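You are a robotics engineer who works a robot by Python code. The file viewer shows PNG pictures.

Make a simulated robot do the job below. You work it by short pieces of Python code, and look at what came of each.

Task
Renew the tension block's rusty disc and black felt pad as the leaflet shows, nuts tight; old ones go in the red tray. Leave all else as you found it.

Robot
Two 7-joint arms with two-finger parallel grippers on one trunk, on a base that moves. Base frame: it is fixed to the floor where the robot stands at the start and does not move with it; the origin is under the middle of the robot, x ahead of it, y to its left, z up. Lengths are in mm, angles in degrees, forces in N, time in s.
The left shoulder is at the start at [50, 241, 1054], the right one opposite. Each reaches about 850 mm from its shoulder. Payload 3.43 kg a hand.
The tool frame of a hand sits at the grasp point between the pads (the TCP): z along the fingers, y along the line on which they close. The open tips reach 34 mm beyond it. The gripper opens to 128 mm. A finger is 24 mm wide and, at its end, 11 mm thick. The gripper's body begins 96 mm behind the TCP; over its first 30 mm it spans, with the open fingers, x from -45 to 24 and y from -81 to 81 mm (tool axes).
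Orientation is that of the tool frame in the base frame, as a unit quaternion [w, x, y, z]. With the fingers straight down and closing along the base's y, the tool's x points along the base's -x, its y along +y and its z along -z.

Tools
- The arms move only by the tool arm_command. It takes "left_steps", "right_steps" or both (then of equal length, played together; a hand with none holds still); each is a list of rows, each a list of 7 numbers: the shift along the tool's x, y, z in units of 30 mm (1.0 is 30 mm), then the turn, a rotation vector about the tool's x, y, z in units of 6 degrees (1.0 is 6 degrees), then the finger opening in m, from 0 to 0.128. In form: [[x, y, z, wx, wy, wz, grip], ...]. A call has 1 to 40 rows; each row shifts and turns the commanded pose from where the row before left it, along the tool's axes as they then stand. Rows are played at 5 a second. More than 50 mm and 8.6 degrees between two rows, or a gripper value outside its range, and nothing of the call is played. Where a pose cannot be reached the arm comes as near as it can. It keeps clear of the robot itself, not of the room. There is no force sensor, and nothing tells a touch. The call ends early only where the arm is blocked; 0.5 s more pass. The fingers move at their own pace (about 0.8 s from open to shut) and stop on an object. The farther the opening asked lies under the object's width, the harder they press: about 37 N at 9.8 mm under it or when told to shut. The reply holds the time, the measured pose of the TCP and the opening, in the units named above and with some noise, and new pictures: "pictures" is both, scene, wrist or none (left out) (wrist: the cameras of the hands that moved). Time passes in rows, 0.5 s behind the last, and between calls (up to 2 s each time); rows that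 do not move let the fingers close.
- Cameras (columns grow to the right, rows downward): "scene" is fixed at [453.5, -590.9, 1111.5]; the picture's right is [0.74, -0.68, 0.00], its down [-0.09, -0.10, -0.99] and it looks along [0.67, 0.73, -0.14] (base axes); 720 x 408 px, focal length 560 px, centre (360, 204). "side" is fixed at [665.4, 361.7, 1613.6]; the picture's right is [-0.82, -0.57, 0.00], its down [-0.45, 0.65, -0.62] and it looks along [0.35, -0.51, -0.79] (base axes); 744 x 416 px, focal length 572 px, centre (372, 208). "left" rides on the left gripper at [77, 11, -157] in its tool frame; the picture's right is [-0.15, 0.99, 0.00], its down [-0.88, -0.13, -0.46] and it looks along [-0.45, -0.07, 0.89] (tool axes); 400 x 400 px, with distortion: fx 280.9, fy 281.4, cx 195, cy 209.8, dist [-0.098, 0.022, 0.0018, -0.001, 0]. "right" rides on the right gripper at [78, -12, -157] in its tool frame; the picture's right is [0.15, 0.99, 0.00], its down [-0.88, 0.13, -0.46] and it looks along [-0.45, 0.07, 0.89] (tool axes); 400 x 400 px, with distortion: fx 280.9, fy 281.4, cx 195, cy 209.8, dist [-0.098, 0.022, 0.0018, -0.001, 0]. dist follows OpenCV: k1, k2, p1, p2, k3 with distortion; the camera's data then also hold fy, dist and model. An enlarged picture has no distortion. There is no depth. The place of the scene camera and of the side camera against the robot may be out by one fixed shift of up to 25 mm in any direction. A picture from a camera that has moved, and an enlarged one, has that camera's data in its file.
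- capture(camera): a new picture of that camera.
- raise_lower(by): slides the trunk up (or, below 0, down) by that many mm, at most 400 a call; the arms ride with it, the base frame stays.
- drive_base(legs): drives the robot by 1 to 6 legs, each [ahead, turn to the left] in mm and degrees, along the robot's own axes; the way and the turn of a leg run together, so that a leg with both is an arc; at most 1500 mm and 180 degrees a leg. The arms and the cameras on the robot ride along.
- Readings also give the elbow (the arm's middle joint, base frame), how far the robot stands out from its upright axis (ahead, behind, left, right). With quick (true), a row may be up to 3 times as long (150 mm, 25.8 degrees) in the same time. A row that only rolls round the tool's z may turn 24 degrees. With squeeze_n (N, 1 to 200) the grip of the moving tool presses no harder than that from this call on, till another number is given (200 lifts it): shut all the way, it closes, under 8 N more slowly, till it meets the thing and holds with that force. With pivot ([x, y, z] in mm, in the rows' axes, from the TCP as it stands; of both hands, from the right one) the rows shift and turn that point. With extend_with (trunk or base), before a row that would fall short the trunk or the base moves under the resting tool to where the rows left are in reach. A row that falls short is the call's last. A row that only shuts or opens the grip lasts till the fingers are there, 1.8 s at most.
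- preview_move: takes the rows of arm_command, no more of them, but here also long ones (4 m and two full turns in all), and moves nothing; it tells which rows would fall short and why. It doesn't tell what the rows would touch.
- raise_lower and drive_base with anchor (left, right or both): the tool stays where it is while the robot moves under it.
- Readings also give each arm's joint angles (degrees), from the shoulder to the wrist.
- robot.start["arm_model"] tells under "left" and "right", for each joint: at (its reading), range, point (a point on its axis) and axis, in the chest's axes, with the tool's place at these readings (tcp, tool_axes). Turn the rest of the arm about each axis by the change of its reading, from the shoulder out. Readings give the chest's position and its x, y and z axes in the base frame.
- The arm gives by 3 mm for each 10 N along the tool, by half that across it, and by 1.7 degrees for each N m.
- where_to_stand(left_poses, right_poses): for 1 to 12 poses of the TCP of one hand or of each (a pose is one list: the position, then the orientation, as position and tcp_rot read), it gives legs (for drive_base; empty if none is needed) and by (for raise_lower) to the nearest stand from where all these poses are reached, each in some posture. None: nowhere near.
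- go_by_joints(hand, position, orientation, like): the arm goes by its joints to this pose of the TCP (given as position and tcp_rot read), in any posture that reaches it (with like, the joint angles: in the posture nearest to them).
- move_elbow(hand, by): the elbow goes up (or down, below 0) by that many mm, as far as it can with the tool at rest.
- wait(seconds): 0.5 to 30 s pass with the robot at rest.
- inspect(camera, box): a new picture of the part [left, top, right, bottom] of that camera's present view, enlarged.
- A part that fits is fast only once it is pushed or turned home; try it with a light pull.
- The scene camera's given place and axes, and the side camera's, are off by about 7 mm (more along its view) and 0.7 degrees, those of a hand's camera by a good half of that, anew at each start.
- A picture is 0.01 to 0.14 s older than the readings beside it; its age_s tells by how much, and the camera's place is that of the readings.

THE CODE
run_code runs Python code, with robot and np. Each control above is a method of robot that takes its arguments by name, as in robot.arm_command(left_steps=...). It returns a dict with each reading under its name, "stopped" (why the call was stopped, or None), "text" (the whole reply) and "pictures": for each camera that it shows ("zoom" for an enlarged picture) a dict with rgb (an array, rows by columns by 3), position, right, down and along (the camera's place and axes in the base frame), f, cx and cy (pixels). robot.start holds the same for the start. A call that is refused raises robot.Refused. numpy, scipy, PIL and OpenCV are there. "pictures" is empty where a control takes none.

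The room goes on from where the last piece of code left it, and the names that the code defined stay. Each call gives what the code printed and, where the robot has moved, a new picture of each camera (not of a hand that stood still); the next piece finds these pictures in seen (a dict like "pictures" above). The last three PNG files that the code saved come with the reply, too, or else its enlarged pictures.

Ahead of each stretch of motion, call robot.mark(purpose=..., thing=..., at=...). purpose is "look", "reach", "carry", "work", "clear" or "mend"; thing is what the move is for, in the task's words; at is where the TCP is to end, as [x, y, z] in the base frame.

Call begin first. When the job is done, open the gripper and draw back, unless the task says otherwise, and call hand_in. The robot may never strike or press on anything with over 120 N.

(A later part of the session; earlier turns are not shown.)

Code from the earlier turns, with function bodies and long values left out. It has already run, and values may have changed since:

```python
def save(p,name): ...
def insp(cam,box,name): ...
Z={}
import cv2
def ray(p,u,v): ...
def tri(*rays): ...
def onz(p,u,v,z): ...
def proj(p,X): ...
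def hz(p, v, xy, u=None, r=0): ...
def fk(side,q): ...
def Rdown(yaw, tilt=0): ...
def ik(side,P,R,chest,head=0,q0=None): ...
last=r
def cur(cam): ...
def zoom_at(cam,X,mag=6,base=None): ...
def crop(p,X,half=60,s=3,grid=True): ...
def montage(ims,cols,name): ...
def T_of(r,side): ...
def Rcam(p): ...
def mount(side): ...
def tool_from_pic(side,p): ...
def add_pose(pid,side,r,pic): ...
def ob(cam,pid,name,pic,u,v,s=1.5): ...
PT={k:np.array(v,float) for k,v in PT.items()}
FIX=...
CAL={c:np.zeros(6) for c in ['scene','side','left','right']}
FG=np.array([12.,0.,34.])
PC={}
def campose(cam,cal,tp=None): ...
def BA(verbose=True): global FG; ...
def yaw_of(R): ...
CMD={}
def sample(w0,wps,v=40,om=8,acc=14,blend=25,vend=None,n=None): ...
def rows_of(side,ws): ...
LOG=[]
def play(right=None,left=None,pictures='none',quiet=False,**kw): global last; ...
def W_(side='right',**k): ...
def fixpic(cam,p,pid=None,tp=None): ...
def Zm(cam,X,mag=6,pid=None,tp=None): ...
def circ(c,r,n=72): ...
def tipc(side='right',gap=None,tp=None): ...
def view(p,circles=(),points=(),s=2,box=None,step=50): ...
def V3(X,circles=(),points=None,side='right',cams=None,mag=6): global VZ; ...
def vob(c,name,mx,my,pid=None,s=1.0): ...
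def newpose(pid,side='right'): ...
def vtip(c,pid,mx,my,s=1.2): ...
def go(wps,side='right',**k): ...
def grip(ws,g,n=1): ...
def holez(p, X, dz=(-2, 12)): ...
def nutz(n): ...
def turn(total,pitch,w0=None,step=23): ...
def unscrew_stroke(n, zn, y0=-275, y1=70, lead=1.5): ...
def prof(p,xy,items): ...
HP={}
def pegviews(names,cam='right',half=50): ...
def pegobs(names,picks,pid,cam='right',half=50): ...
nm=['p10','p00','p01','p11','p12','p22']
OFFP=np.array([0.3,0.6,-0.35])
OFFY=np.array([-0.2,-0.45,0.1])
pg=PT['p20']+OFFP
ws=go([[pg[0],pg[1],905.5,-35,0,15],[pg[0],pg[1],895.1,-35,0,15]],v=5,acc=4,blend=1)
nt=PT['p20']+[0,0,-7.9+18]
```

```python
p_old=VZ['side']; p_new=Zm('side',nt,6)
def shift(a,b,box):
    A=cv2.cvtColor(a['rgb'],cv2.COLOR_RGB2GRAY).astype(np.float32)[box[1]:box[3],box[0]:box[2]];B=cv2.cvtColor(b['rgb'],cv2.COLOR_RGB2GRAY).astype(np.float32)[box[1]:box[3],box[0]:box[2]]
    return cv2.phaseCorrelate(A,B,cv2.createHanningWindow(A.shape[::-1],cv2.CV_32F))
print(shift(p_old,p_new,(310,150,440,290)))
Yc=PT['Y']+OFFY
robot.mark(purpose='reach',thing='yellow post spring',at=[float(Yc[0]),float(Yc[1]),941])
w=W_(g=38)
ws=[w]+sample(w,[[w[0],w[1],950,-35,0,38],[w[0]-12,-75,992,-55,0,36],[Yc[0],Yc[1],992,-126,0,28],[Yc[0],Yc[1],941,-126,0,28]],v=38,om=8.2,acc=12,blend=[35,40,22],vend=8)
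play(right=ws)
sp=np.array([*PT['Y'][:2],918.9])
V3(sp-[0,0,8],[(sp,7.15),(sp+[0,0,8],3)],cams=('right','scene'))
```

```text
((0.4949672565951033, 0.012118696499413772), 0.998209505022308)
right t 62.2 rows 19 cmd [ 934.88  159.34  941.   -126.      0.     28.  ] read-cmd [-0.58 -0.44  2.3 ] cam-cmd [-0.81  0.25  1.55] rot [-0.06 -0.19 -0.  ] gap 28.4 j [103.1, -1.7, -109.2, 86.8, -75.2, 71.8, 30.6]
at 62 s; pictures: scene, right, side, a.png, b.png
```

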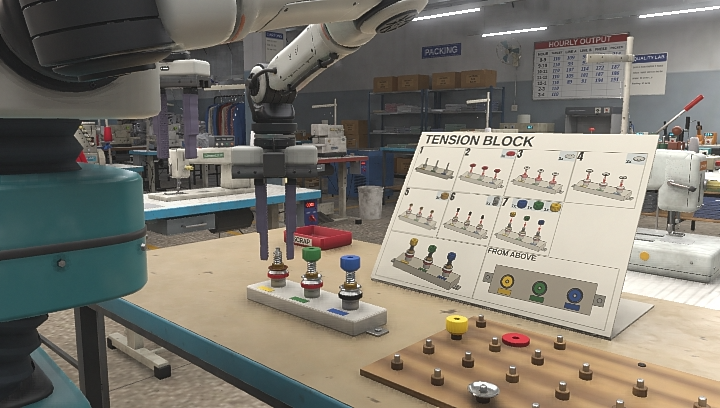

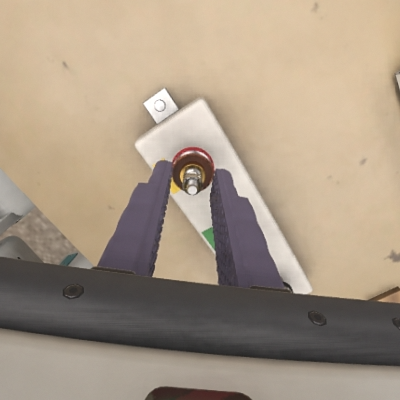

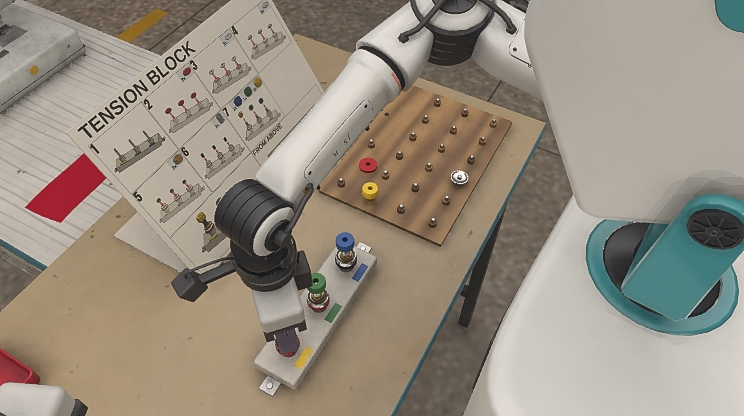

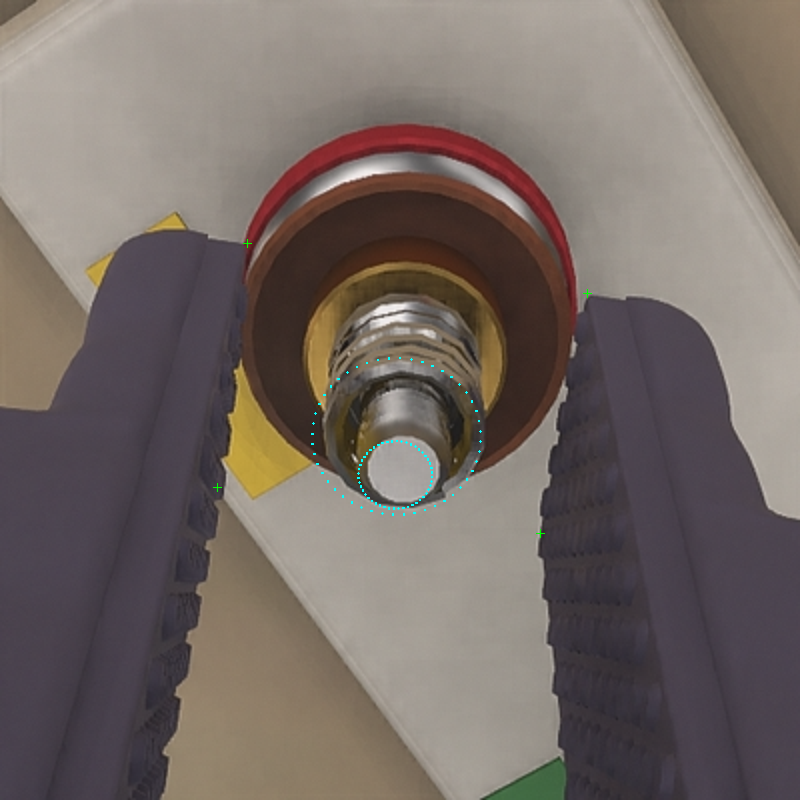

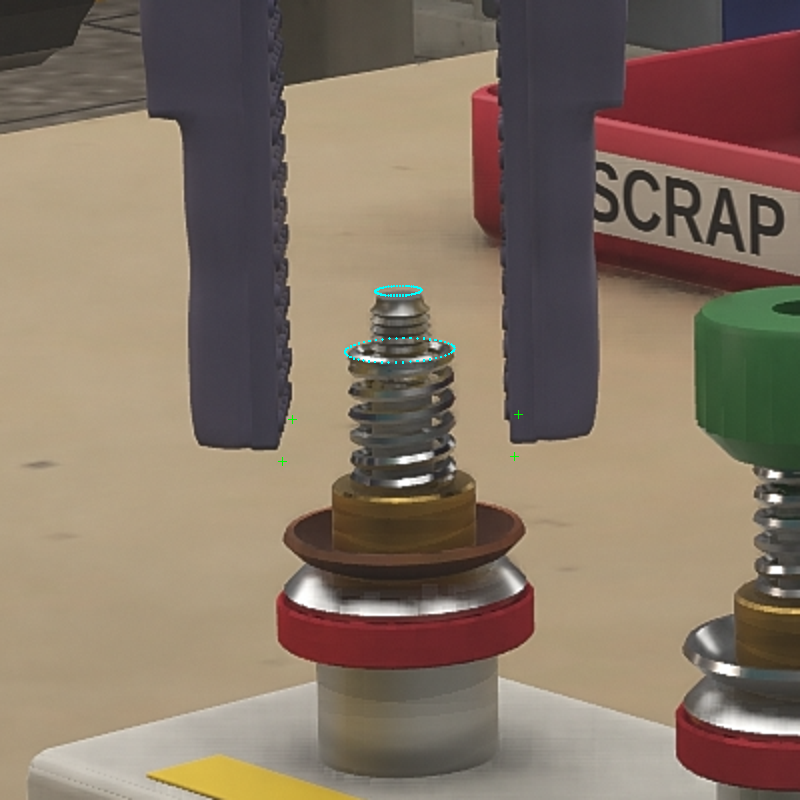

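```python
po=VZ['scene']
V3(sp-[0,0,8],[(sp,7.15),(sp+[0,0,8],3)],cams=('right','scene'))
print(shift(po,VZ['scene'],(240,30,310,240)),po['age_s'],VZ['scene']['age_s'])
print(tool_from_pic('right',cur('right'))[0]-CMD['right']['w'][:3])
```

```text
((0.021905082976552137, 0.00046317931091266473), 0.9635707326999907) 0.096 0.096
[-0.81  0.25  1.55]
at 62 s; pictures: a.png, b.png
```

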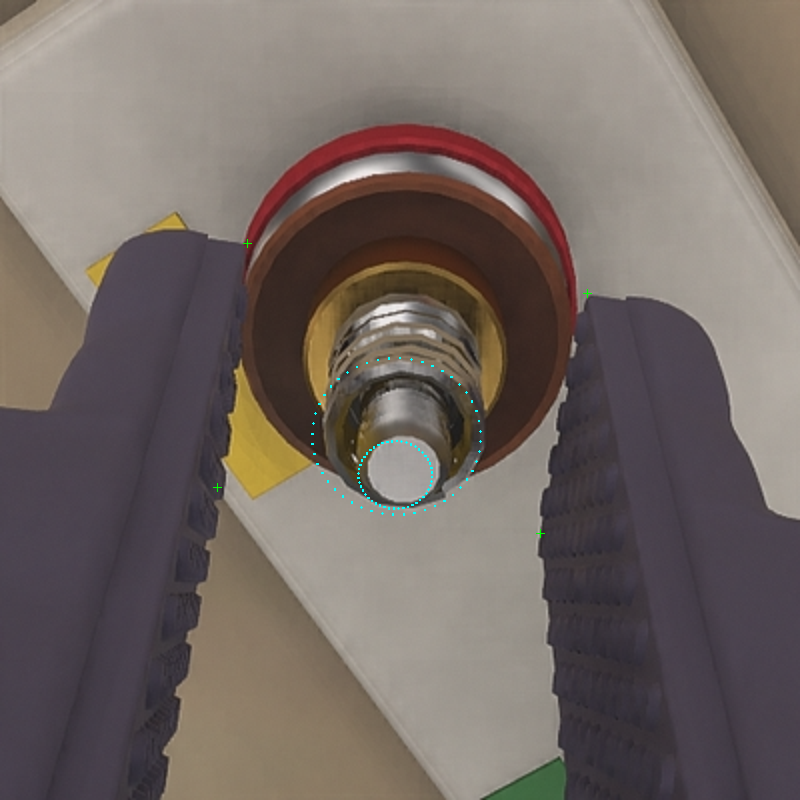

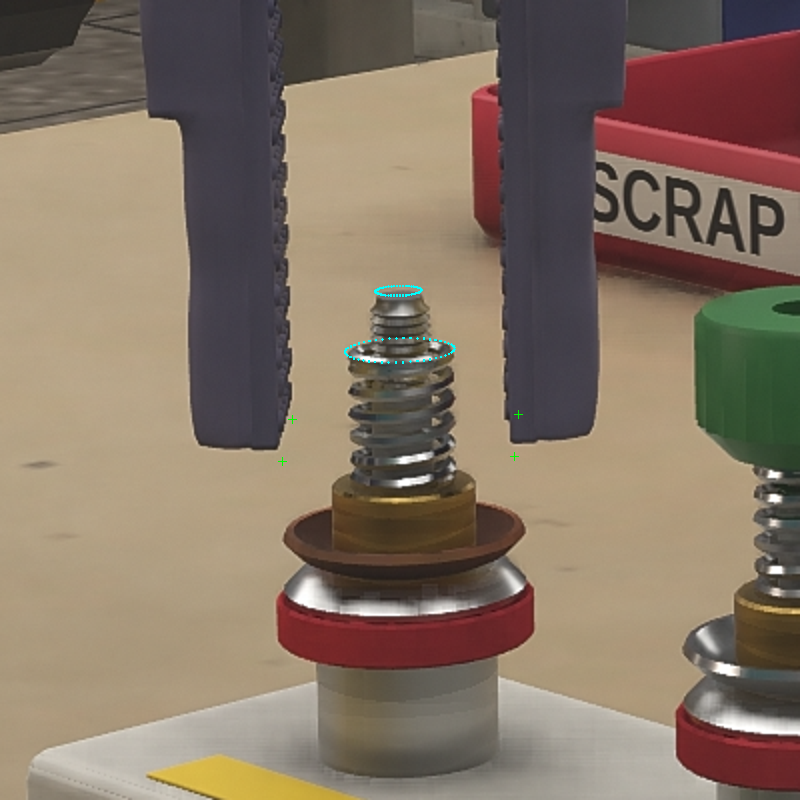

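```python
play(right=[W_(g=10)])
V3(sp-[0,0,8],[(sp,7.15),(sp+[0,0,8],3)],cams=('right','scene'))
```

```text
right t 63.5 rows 1 cmd [ 934.88  159.34  941.   -126.      0.     10.  ] read-cmd [-0.58 -0.34  2.3 ] cam-cmd [-0.8   0.28  1.53] rot [-0.05 -0.2  -0.  ] gap 13.4 j [103.1, -1.7, -109.2, 86.8, -75.3, 71.8, 30.6]
at 64 s; pictures: scene, right, side, a.png, b.png
```

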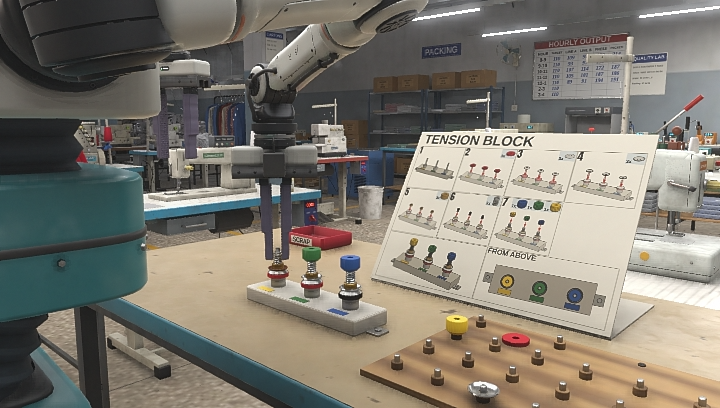

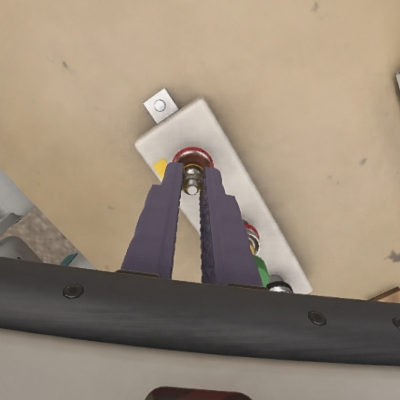

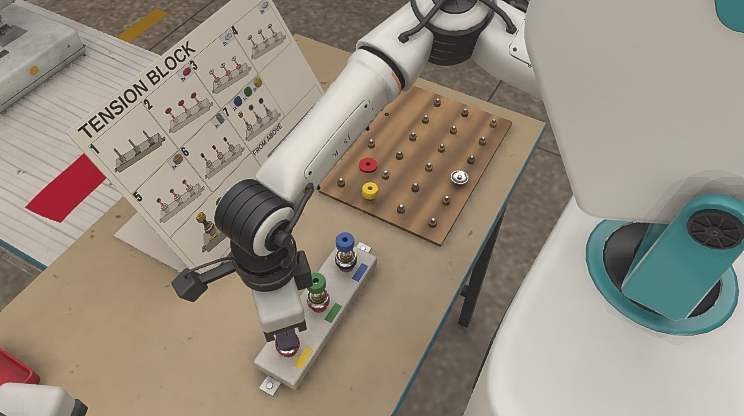

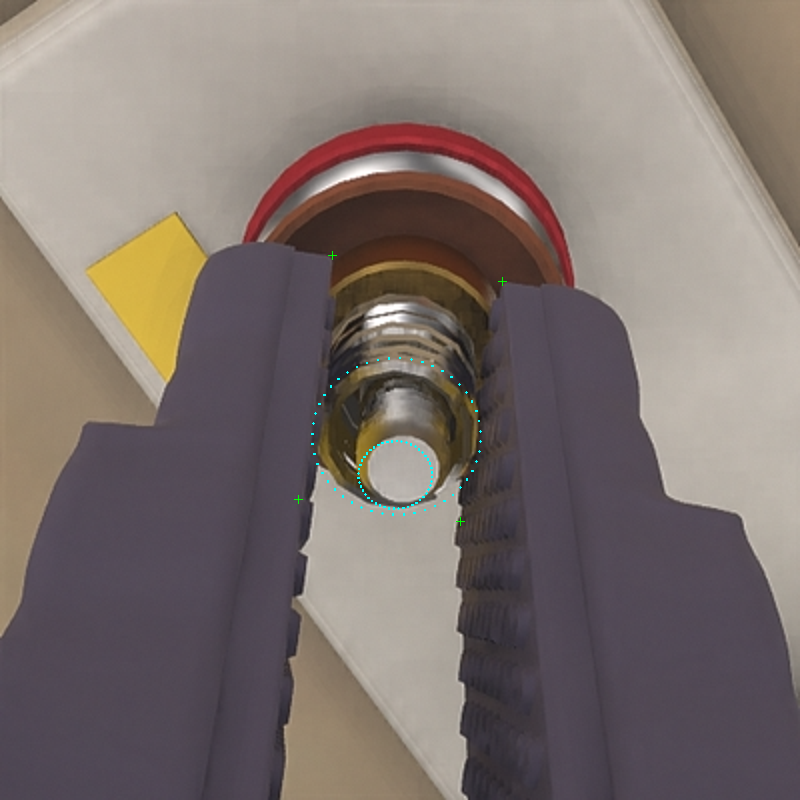

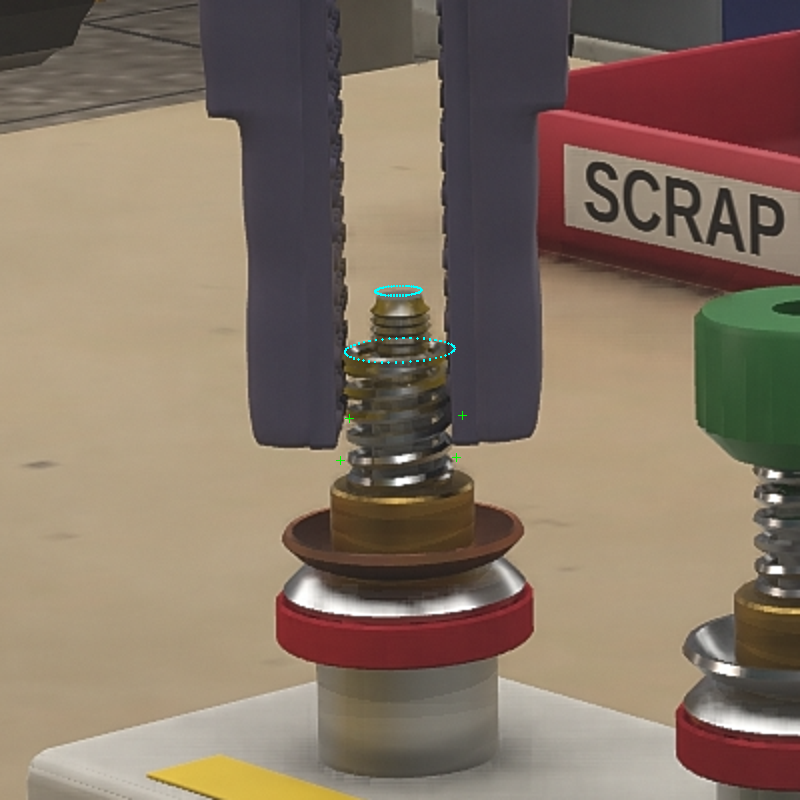

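```python
from scipy.ndimage import map_coordinates, gaussian_filter
from scipy.optimize import minimize
def est(side='right'):
    p,_=T_of(last,side); pc,Rc=tool_from_pic(side,cur(side)); return (p+pc)/2,Rc
def projN(p,X):
    d=X-p['position']; z=d@p['along']; return np.c_[p['f']*(d@p['right'])/z+p['cx'],p['f']*(d@p['down'])/z+p['cy']]
def csamp(c,r,n=None,a0=0,a1=360):
    n=n or int(max(24,r*6)); a=np.radians(np.linspace(a0,a1,n,endpoint=False))
    return np.c_[c[0]+r*np.cos(a),c[1]+r*np.sin(a),np.full(n,c[2])],np.c_[-np.sin(a),np.cos(a),np.zeros(n)]
def grads(p,s=1.3):
    if 'G' not in p:
        I=p['rgb'].astype(np.float32); p['G']=[(gaussian_filter(I[...,k],s,order=(0,1)),gaussian_filter(I[...,k],s,order=(1,0))) for k in range(3)]
    return p['G']
def escore(p,X,T,cap=10):
    uv=projN(p,X); t=projN(p,X+0.1*T)-uv; t/=np.linalg.norm(t,axis=1)[:,None]; c=[uv[:,1]-.5,uv[:,0]-.5]; e=0
    for gx,gy in grads(p): e=e+(-t[:,1]*map_coordinates(gx,c,order=1)+t[:,0]*map_coordinates(gy,c,order=1))**2
    return np.log1p(np.sqrt(e)/cap*3).sum()
def fitxy(groups,rng=3,st=0.3):
    # groups: (picture, samples, tangents); finds the shift of the model in x,y
    g=np.arange(-rng,rng+1e-6,st); f=lambda d:-sum(escore(p,X+[d[0],d[1],0],T) for p,X,T in groups)
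    S=np.array([[f((a,b)) for b in g] for a in g]); i,j=np.unravel_index(S.argmin(),S.shape)
    s=minimize(f,[g[i],g[j]],method='Nelder-Mead',options=dict(xatol=.01,fatol=.01,initial_simplex=np.array([[g[i],g[j]],[g[i]+.15,g[j]],[g[i],g[j]+.15]])))
    return s.x,round(float(s.fun/np.median(S)),2)
def cat(L): return np.vstack([a for a,b in L]),np.vstack([b for a,b in L])
def inview(side,X,tp):
    u,v=proj(fixpic(side,cur(side),None,tp),X); 
    return 25<u<375 and 25<v<235
FREE=set(['p00','p01','p10','p11','p12','p21','p22','p30'])
def locate_pegs(side='right'):
    p,R=est(side); G=[]
    for k in FREE:
        if not inview(side,PT[k],(p,R)): continue
        q=R.T@(PT[k]-p)
        if abs(q[1])<60 and q[0]<22: continue
        z=Zm(side,PT[k],5,tp=(p,R)); G.append((z,*cat([csamp(PT[k],2.75,24),csamp(PT[k]-[0,0,7.9],6.75,48)])))
    d,qual=fitxy(G); p2=p-[d[0],d[1],0]; print('pegs used',len(G),'shift',-d,'q',qual,'true-cmd',p2-CMD[side]['w'][:3]); return p2,R
def look(X,tp,circles,side='right',cams=('right','scene'),s=1.5,half=130,name='a.png',hm=5):
    global VZ
    VZ={};ims=[]
    for c in cams:
        p=Zm(c,X,6 if c in FIX else hm,tp=None if c in FIX else tp); VZ[c]=p
        if c in FIX:
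            u,v=proj(p,X); u0=int(np.clip(u-half,0,p['rgb'].shape[1]-2*half)); v0=int(np.clip(v-half,0,p['rgb'].shape[0]-2*half)); box=(u0,v0,u0+2*half,v0+2*half); sc=600/(2*half)
        else: box=(0,0,400,400); sc=1.5
        p['box']=box;p['sc']=sc; ims.append(view(p,circles,tipc(side,tp=tp),sc,box))
    montage(ims,len(ims),name)
tp=est(); H=tp[0][2]-899.5; print('spring bottom below TCP',H)
def carry(to,zhover,ztop,yaw=None,lift=20,drop=25,side='right',g=None,via=None,v=36):
    w=CMD[side]['w']; yaw=w[3] if yaw is None else yaw; g=w[5] if g is None else g
    wps=[[w[0],w[1],ztop,w[3],0,w[5]]]; bl=[lift]
    if via is not None: wps.append([via[0],via[1],ztop,(w[3]+yaw)/2,0,(w[5]+g)/2]); bl.append(45)
    wps+=[[to[0],to[1],max(ztop-(40 if via is not None else 0),zhover+drop+5),yaw,0,g],[to[0],to[1],zhover,yaw,0,g]]; bl.append(drop)
    return sample(w,wps,v=v,om=8.2,acc=10,blend=bl,vend=6)
pg=PT['p10']
robot.mark(purpose='carry',thing='yellow post spring',at=[float(pg[0]),float(pg[1]),899.5])
ws=carry(pg+[0,0.5,0],864+H+3,996,lift=18,via=[942,-60])
play(right=ws)
tp=locate_pegs(); c=tp[0]-[0,0,H]
look(pg+[0,0,8],tp,[(c,7),(c+[0,0,19.4],7),(pg,2.5),(pg-[0,0,7.9],7)])
```

```text
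spring bottom below TCP 43.41688975626653
right t 67.0 rows 16 cmd [ 943.5  -150.05  910.42 -126.      0.     10.  ] read-cmd [ 0.5  -0.95  1.08] cam-cmd [-0.21 -2.15  1.46] rot [-0.09 -0.05  0.17] gap 13.5 j [106.9, 51.9, -121.2, 114.8, -87.9, 69.6, 6.4]
pegs used 2 shift [0.03 0.55] q 2.27 true-cmd [ 0.18 -1.    1.27]
at 67 s; pictures: scene, right, side, a.png
```

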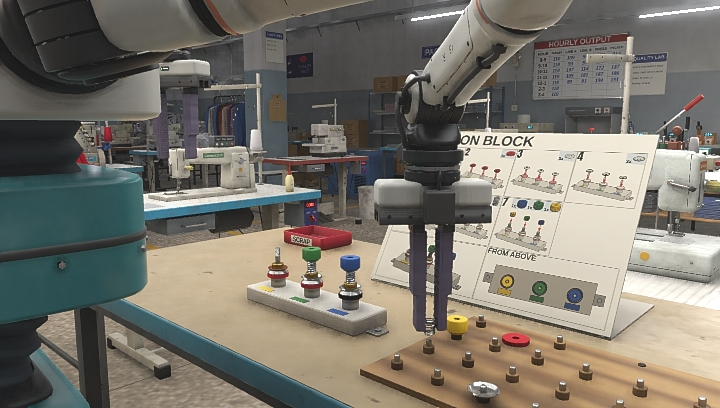

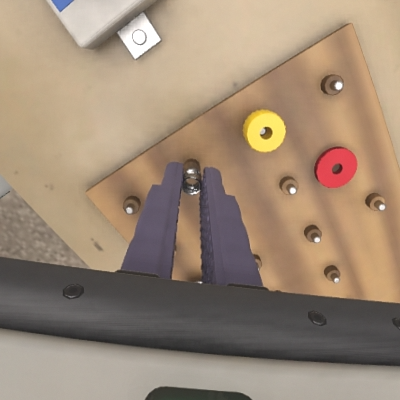

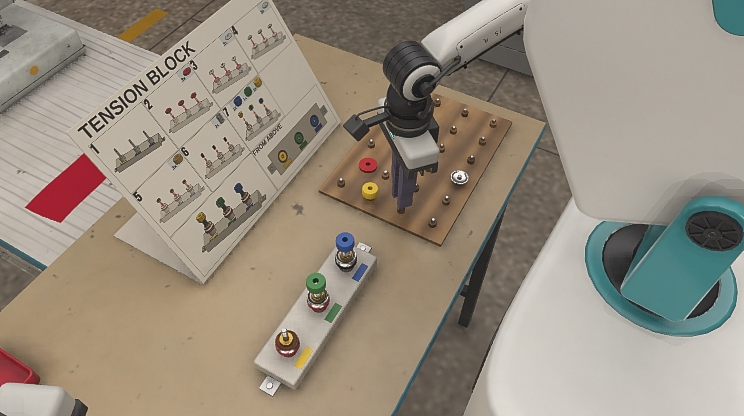

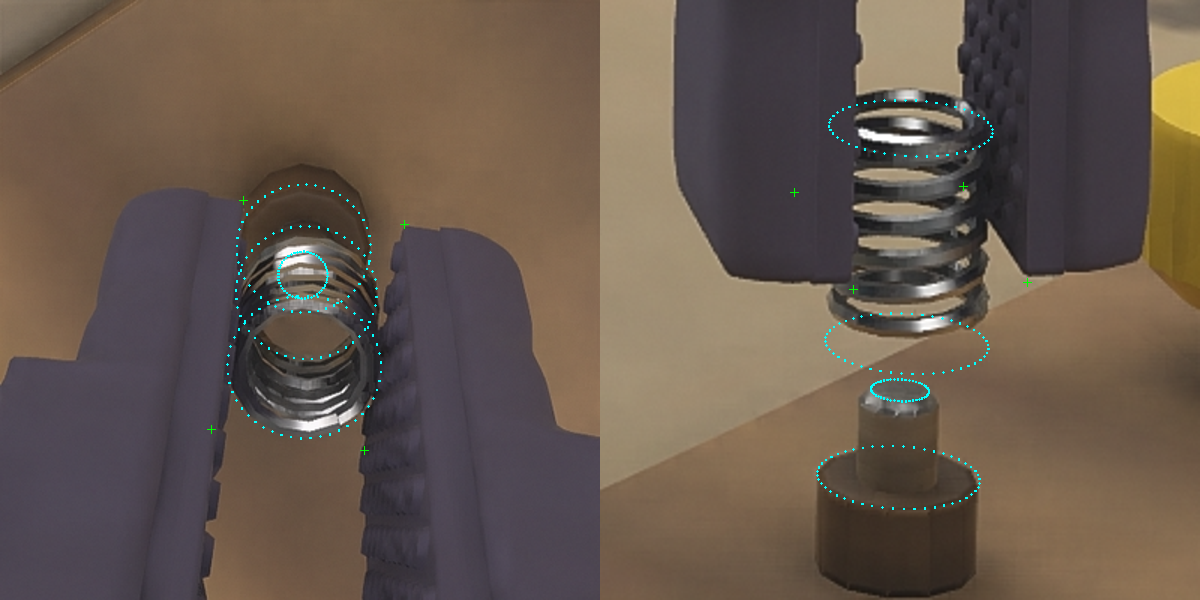

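```python
def finger_edges(side,tp,gap=None):
    p,R=tp; g=(last[side+'_finger_gap'] if gap is None else gap)/2+FG[1]
    v=R.T@(campose('scene',CAL)[0]-p); sx=np.sign(v[0]); X=[];T=[]
    for sy in (1,-1):
        for t in np.linspace(1,6,24): X.append([sx*FG[0],sy*(g+t),FG[2]]);T.append([0,1,0])
        for t in np.linspace(2,14,14): X.append([sx*FG[0],sy*g,FG[2]-t]);T.append([0,0,1])
    return p+np.array(X)@R.T,np.array(T,float)@R.T
def fit3(Gw,Gf,rng=2.4):
    f=lambda d:-sum(escore(p,X-d,T) for p,X,T in Gw)-sum(escore(p,X+d,T) for p,X,T in Gf)+0.5*np.sum((d/[1,1,.7])**2)
    g=np.arange(-rng,rng+1e-6,0.4); gz=np.arange(-1.2,1.21,0.3)
    C=[np.array([a,b,c]) for a in g for b in g for c in gz]; S=np.array([f(d) for d in C]); d0=C[S.argmin()]
    s=minimize(f,d0,method='Nelder-Mead',options=dict(xatol=.01,fatol=.01,initial_simplex=np.vstack([d0,d0+.15*np.eye(3)])))
    return s.x,round(float(s.fun/np.median(S)),2)
def pegG(side,tp):
    p,R=tp;G=[]
    for k in FREE:
        if not inview(side,PT[k],tp): continue
        q=R.T@(PT[k]-p)
        if abs(q[1])<42+last[side+'_finger_gap']/2 and q[0]<22: continue
        z=Zm(side,PT[k],5,tp=tp); G.append((z,*cat([csamp(PT[k],2.75,24),csamp(PT[k]-[0,0,7.9],6.75,48)])))
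    return G
# labels on the block, from the side camera
LAB={}
for n,pic,cs in [('Y',Z['sy'],[(477,264),(521,290),(443,409),(397,384)]),('G',Z['sg'],[(472,273.5),(515,296),(444,403),(399,381)]),('B',Z['sb'],[(481,263.5),(522,284),(457,382),(415,363)])]:
    LAB[n]=np.array([onz(fixpic('side',pic),u,v,864.9) for u,v in cs]); print(n,LAB[n].mean(0)-PT[n],np.linalg.norm(LAB[n]-np.roll(LAB[n],1,0),axis=1))
def locate(G,side='right'):
    tp=est(side); Gw=G(side,tp); X,T=finger_edges(side,tp)
    d,q=fit3(Gw,[(Zm('scene',X.mean(0),6),X,T)]); p=tp[0]+d
    print('groups',len(Gw),'shift',d,'q',q,'true',p,'true-cmd',p-CMD[side]['w'][:3]); return p,tp[1]
tp=locate(pegG); c=tp[0]-[0,0,H-1.4]
look(pg+[0,0,8],tp,[(c,7),(c+[0,0,18],7),(pg,2.5),(pg-[0,0,7.9],7)])
```

```text
Y [-24.96  -2.28 -72.07] [31.88 11.86 31.33 11.86]
G [-25.1   -2.12 -71.95] [31.84 11.8  31.37 11.91]
B [-25.02  -1.71 -72.  ] [32.33 11.69 31.72 11.47]
groups 2 shift [-0.06  0.64  0.69] q 2.5 true [ 943.58 -150.96  912.38] true-cmd [ 0.08 -0.91  1.96]
at 67 s; pictures: a.png
```

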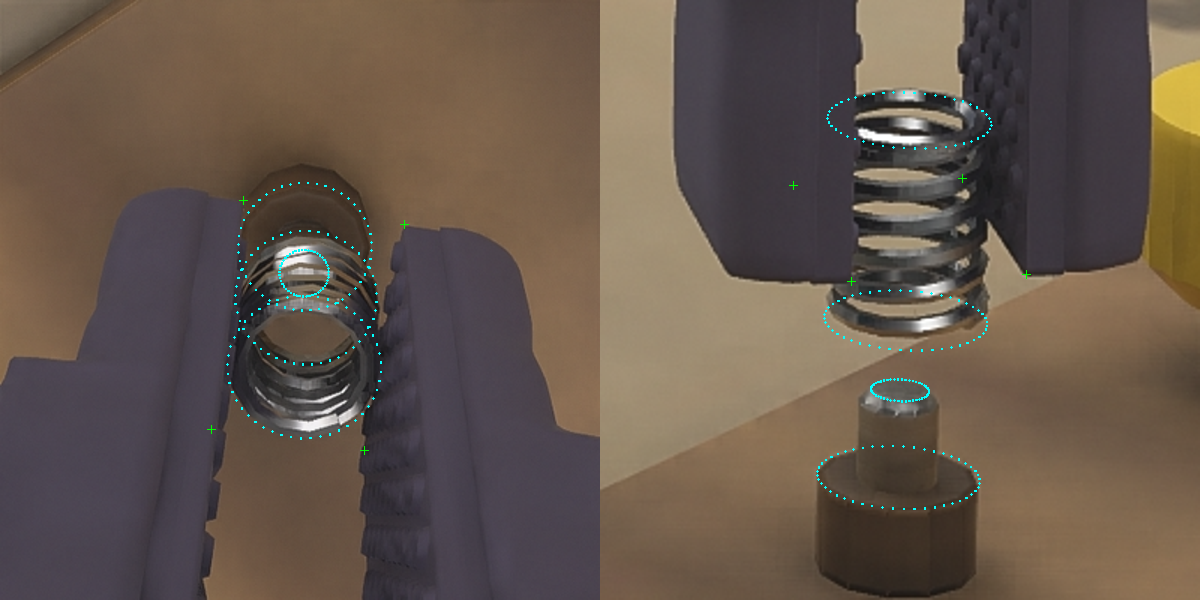

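```python
def lower(dxy,z,side='right',v=5):
    w=CMD[side]['w']; a=w.copy(); a[0]+=dxy[0];a[1]+=dxy[1];a[2]-=min(1.5,(w[2]-z)/3); b=a.copy(); b[2]=z
    return [a]+sample(a,[b],v=v,acc=5)
def labG(side,tp):
    G=[]
    for n,Q in LAB.items():
        c=Q.mean(0)
        if not inview(side,c,tp): continue
        q=tp[1].T@(c-tp[0])
        if abs(q[1])<42+last[side+'_finger_gap']/2 and q[0]<15: continue
        X=np.vstack([Q[i]+np.linspace(.1,.9,12)[:,None]*(Q[(i+1)%4]-Q[i]) for i in range(4)]); T=np.repeat([(Q[(i+1)%4]-Q[i])/np.linalg.norm(Q[(i+1)%4]-Q[i]) for i in range(4)],12,0)
        G.append((Zm(side,c,4,tp=tp),X,T))
    return G
def postG(n,items):
    def G(side,tp):
        c=PT[n]; a=yaw_of(tp[1])+180   # direction to the hand camera
        L=[csamp([c[0],c[1],z],r,48,a-sp_,a+sp_) for z,r,sp_ in items]
        return [(Zm(side,[c[0],c[1],np.mean([i[0] for i in items])],4,tp=tp),*cat(L))]
    return G
def leave(w,g,to,z,ztop,yaw=None,g2=None,via=None,lift=22,drop=22):
    w=w.copy(); w[5]=g; yaw=w[3] if yaw is None else yaw; g2=g if g2 is None else g2
    wps=[[w[0],w[1],ztop-35 if via is not None else ztop,w[3],0,g]];bl=[lift]
    if via is not None: wps.append([via[0],via[1],ztop,w[3]+(yaw-w[3])*.3,0,(g+g2)/2]);bl.append(45)
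    wps+=[[to[0],to[1],ztop,yaw,0,g2],[to[0],to[1],z,yaw,0,g2]];bl.append(drop)
    return [w]+sample(w,wps,v=38,om=8.2,acc=12,blend=bl,vend=6)
ws=lower([-0.1,0.3],896.9); play(right=ws)
tp=est(); print(tp[0])
look(pg,tp,[(pg-[0,0,7.9],7)],cams=('scene',),name='b.png')
robot.mark(purpose='reach',thing='yellow post spacer',at=[float(Yc[0]),float(Yc[1]),930])
Yc=PT['Y']+[0.1,-0.3,0]
play(right=leave(CMD['right']['w'],26,Yc,929.2,986,g2=29,via=[942,-70]))
YS=[(926.9,3,180),(880.2,17,55)]
tp=locate(postG('Y',YS))
def ax(n,z): return np.array([PT[n][0],PT[n][1],z])
look(ax('Y',900),tp,[(ax('Y',926.9),3),(ax('Y',900.3),9.5),(ax('Y',895.1),16),(ax('Y',880.2),17)])
```

```text
right t 68.2 rows 5 cmd [ 943.4  -149.75  896.9  -126.      0.     10.  ] read-cmd [2.1  1.05 1.2 ] cam-cmd [ 1.45 -0.05  2.28] rot [-0.11 -0.08  0.07] gap 13.4 j [105.1, 51.1, -121.6, 114.1, -89.2, 68.2, 7.0]
[ 945.18 -149.25  898.64]
right t 72.2 rows 17 cmd [ 935.18  159.49  929.2  -126.      0.     29.  ] read-cmd [ 0.02 -1.59  1.2 ] cam-cmd [-0.1   0.23  0.41] rot [-0.27 -0.02 -0.02] gap 28.8 j [102.3, -2.1, -110.3, 86.2, -75.5, 71.0, 30.4]
groups 1 shift [-0.11  0.5  -0.03] q 2.26 true [935.03 159.31 929.98] true-cmd [-0.15 -0.18  0.78]
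at 72 s; pictures: scene, right, side, b.png, a.png
```

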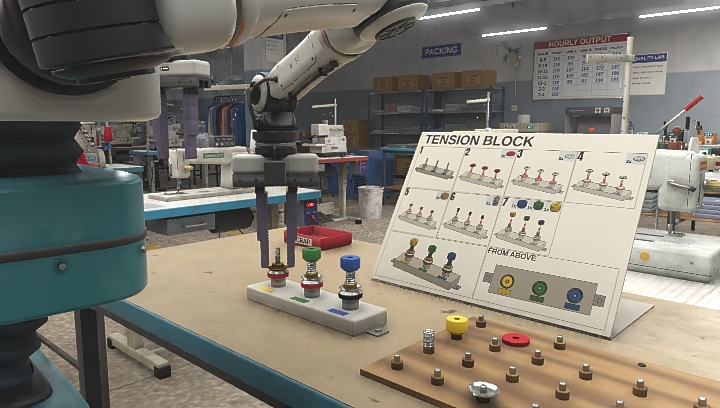

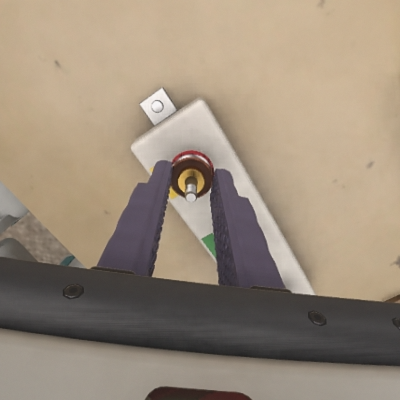

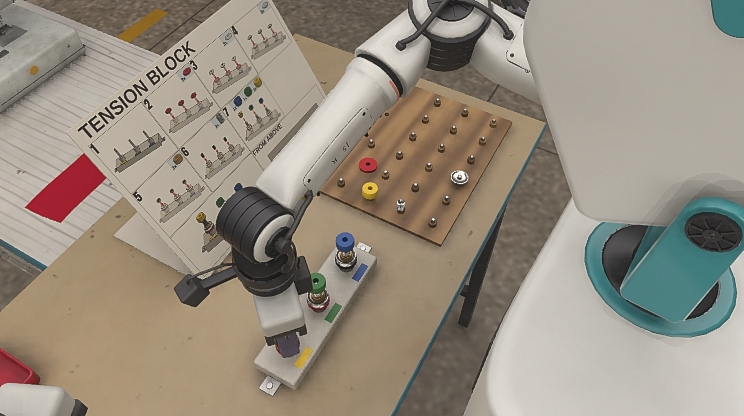

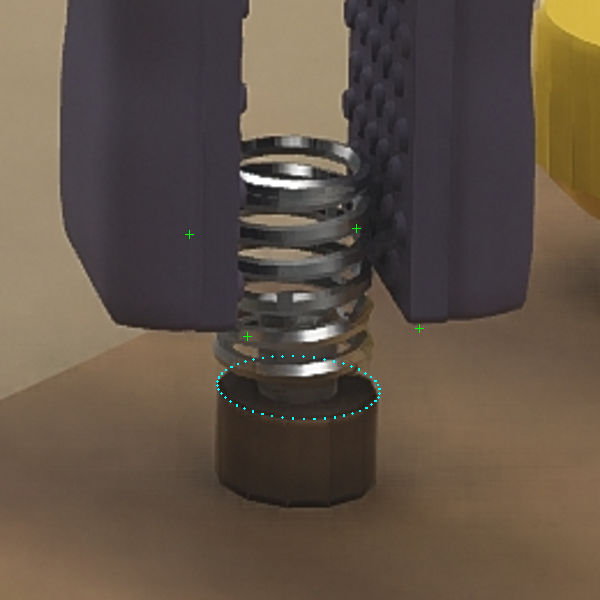

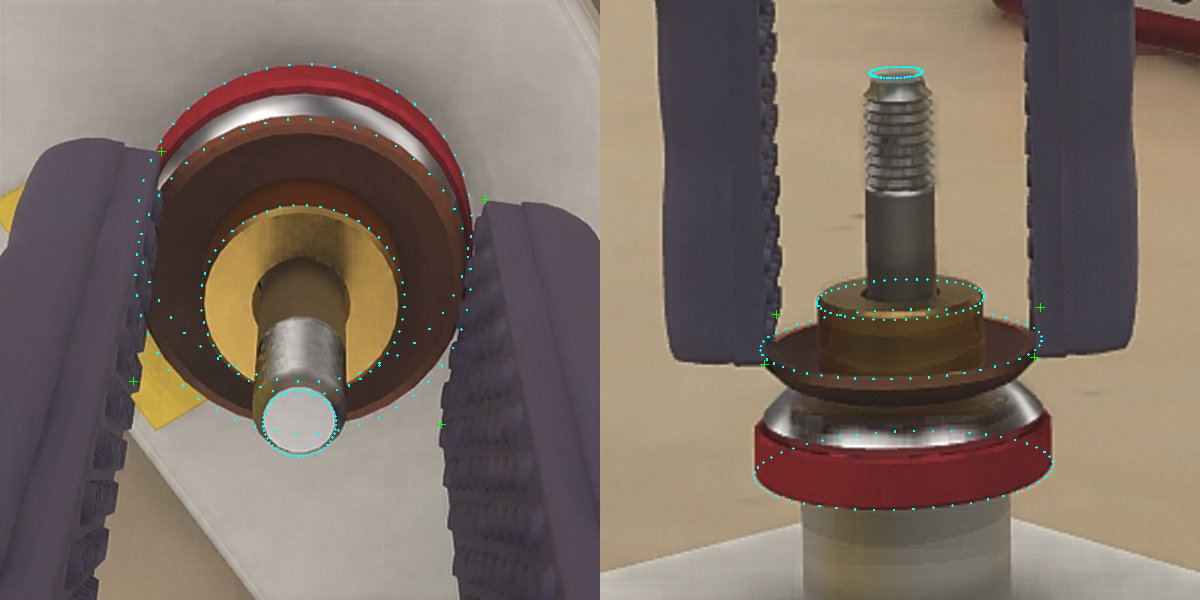

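```python
FREE-= {'p10'}
H=tp[0][2]-892.2
play(right=[W_(g=14)],quiet=True); print(last['right_finger_gap'])
pg=PT['p00']
robot.mark(purpose='carry',thing='yellow post spacer',at=[float(pg[0]),float(pg[1]),894])
play(right=carry(pg+[-0.2,0.6,0],864+H+2,992,lift=20,via=[900,-50]))
tp=locate(pegG); c=tp[0]-[0,0,H]
look(pg+[0,0,6],tp,[(c,9.5),(c+[0,0,8.5],9.5),(c+[0,0,8.5],4.5),(pg,2.5),(pg-[0,0,7.9],7)])
```

```text
18.3
right t 76.8 rows 17 cmd [ 883.73 -155.23  903.78 -126.      0.     14.  ] read-cmd [1.17 0.03 1.82] cam-cmd [ 1.   -0.95  1.7 ] rot [-0.2   0.06 -0.06] gap 18.3 j [107.5, 58.1, -123.6, 127.5, -94.0, 70.0, 14.2]
groups 2 shift [-0.39  0.93 -0.34] q 2.36 true [ 884.42 -154.76  905.2 ] true-cmd [0.7  0.46 1.42]
at 77 s; pictures: scene, right, side, a.png
```

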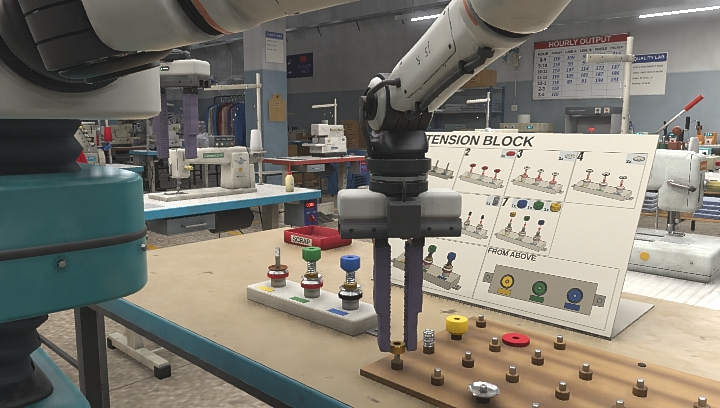

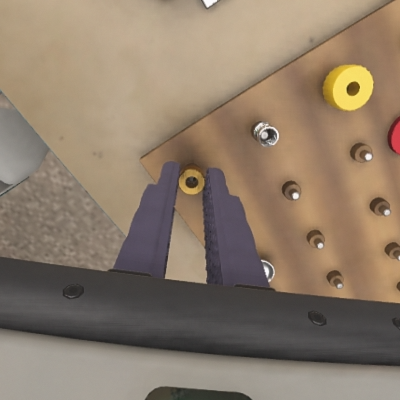

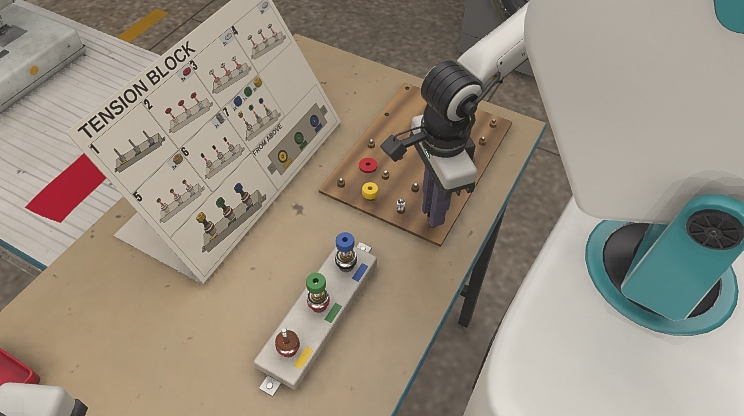

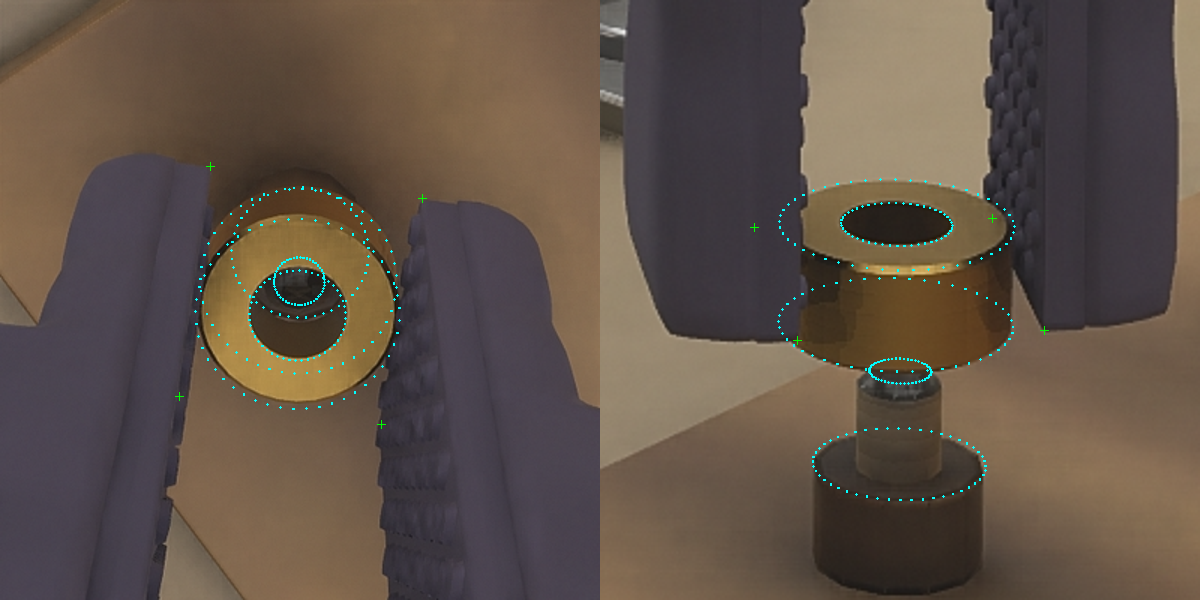

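```python
play(right=lower([-0.7,-1.2],856.1+H+0.3-1.6))
tp=locate(pegG)
look(pg,tp,[(pg-[0,0,7.9],7)],cams=('scene',),name='b.png')
print('spacer bottom',tp[0][2]-H-0.3)
```

```text
right t 77.9 rows 4 cmd [ 883.03 -156.43  892.58 -126.      0.     14.  ] read-cmd [ 1.07 -0.57  1.92] cam-cmd [ 0.14 -0.11  1.66] rot [-0.27  0.16  0.05] gap 18.3 j [106.1, 58.0, -124.2, 127.2, -95.7, 68.9, 14.6]
groups 1 shift [-0.25  0.85  0.73] q 3.04 true [ 883.39 -155.92  895.1 ] true-cmd [0.36 0.5  2.52]
spacer bottom 857.0237052656104
at 78 s; pictures: scene, right, side, b.png
```

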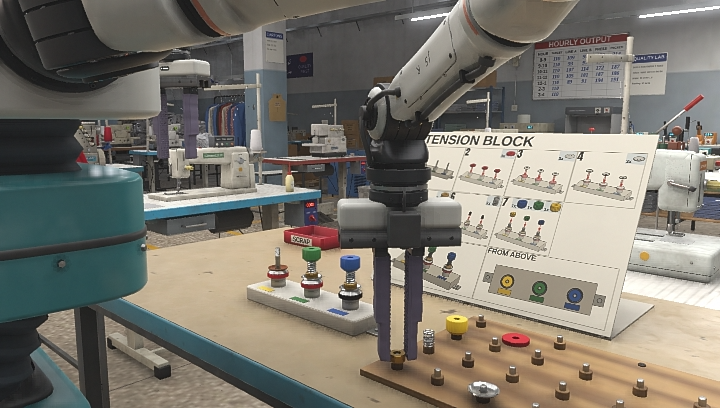

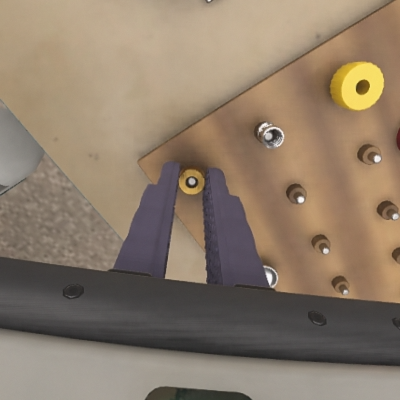

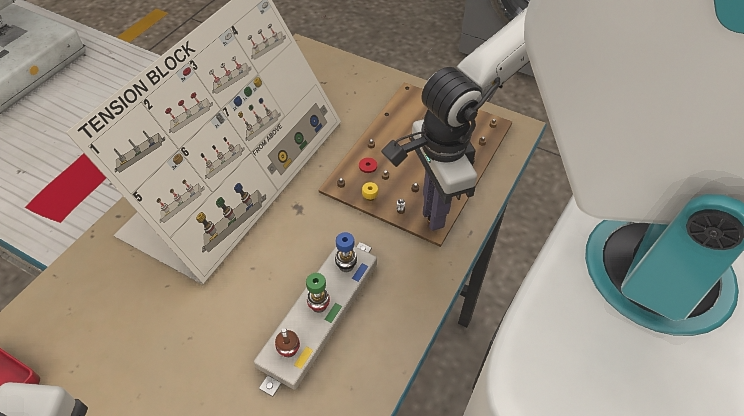

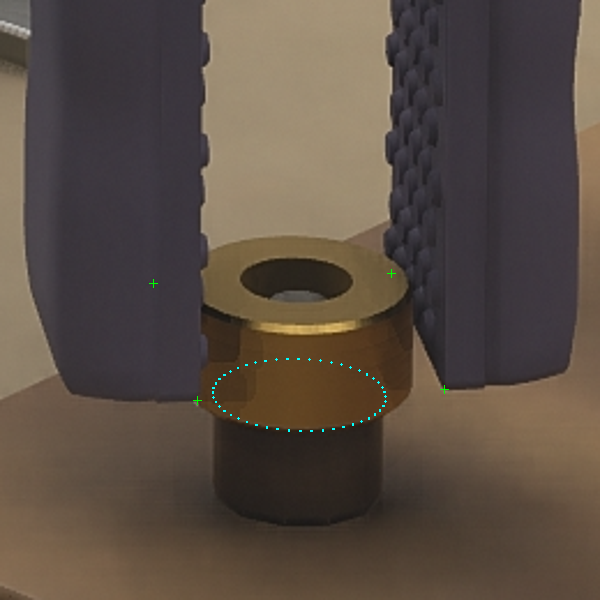

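```python
FREE-={'p00'}
pd=PT['p02']
robot.mark(purpose='reach',thing='rusty disc and new disc',at=[float(PT['Y'][0]),float(PT['Y'][1]),926])
wr=leave(CMD['right']['w'],30,pd+[-0.4,-0.2,0],888.6,922,g2=42,lift=14,drop=14)
wl=sample(CMD['left']['w'],[[PT['Y'][0]-0.5,PT['Y'][1],1000,54,0,43],[PT['Y'][0]-0.5,PT['Y'][1],934,54,0,43]],v=38,om=8,acc=12,blend=[30],vend=6)
play(right=wr,left=wl)
tp=locate(pegG); tpr=tp
look(pd,tp,[(pd,2.5),(pd+[0,0,-3.4],16),(pd+[0,0,-6.7],4.5)],name='b.png')
YS2=[(926.9,3,180),(880.2,17,55)]
tpl=locate(postG('Y',YS2),'left')
look(ax('Y',900),tpl,[(ax('Y',926.9),3),(ax('Y',895.1),16),(ax('Y',880.2),17)],side='left',cams=('left','scene'),hm=4)
```

```text
right t 81.0 rows 14 cmd [ 893.31 -265.42  888.6  -126.      0.     42.  ] read-cmd [0.79 0.52 0.1 ] cam-cmd [-0.89 -1.62 -0.14] rot [ 0.1  -0.03  0.07] gap 41.9 j [107.4, 76.6, -125.6, 120.8, -96.1, 72.0, -9.4]
left t 81.0 rows 14 cmd [934.58 159.79 934.    54.     0.    43.  ] read-cmd [-0.88 -0.89 -0.6 ] cam-cmd [ 0.45 -1.25 -0.86] rot [0.16 0.02 0.29] gap 44.0 j [102.4, 23.4, -110.5, 107.0, 96.8, -72.1, 133.8]
groups 4 shift [-0.63  1.01  0.33] q 2.26 true [ 892.63 -264.96  888.91] true-cmd [-0.68  0.46  0.31]
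groups 1 shift [-0.64  0.42  1.9 ] q 3.26 true [933.73 159.13 935.17] true-cmd [-0.85 -0.65  1.17]
at 81 s; pictures: scene, right, left, side, b.png, a.png
```

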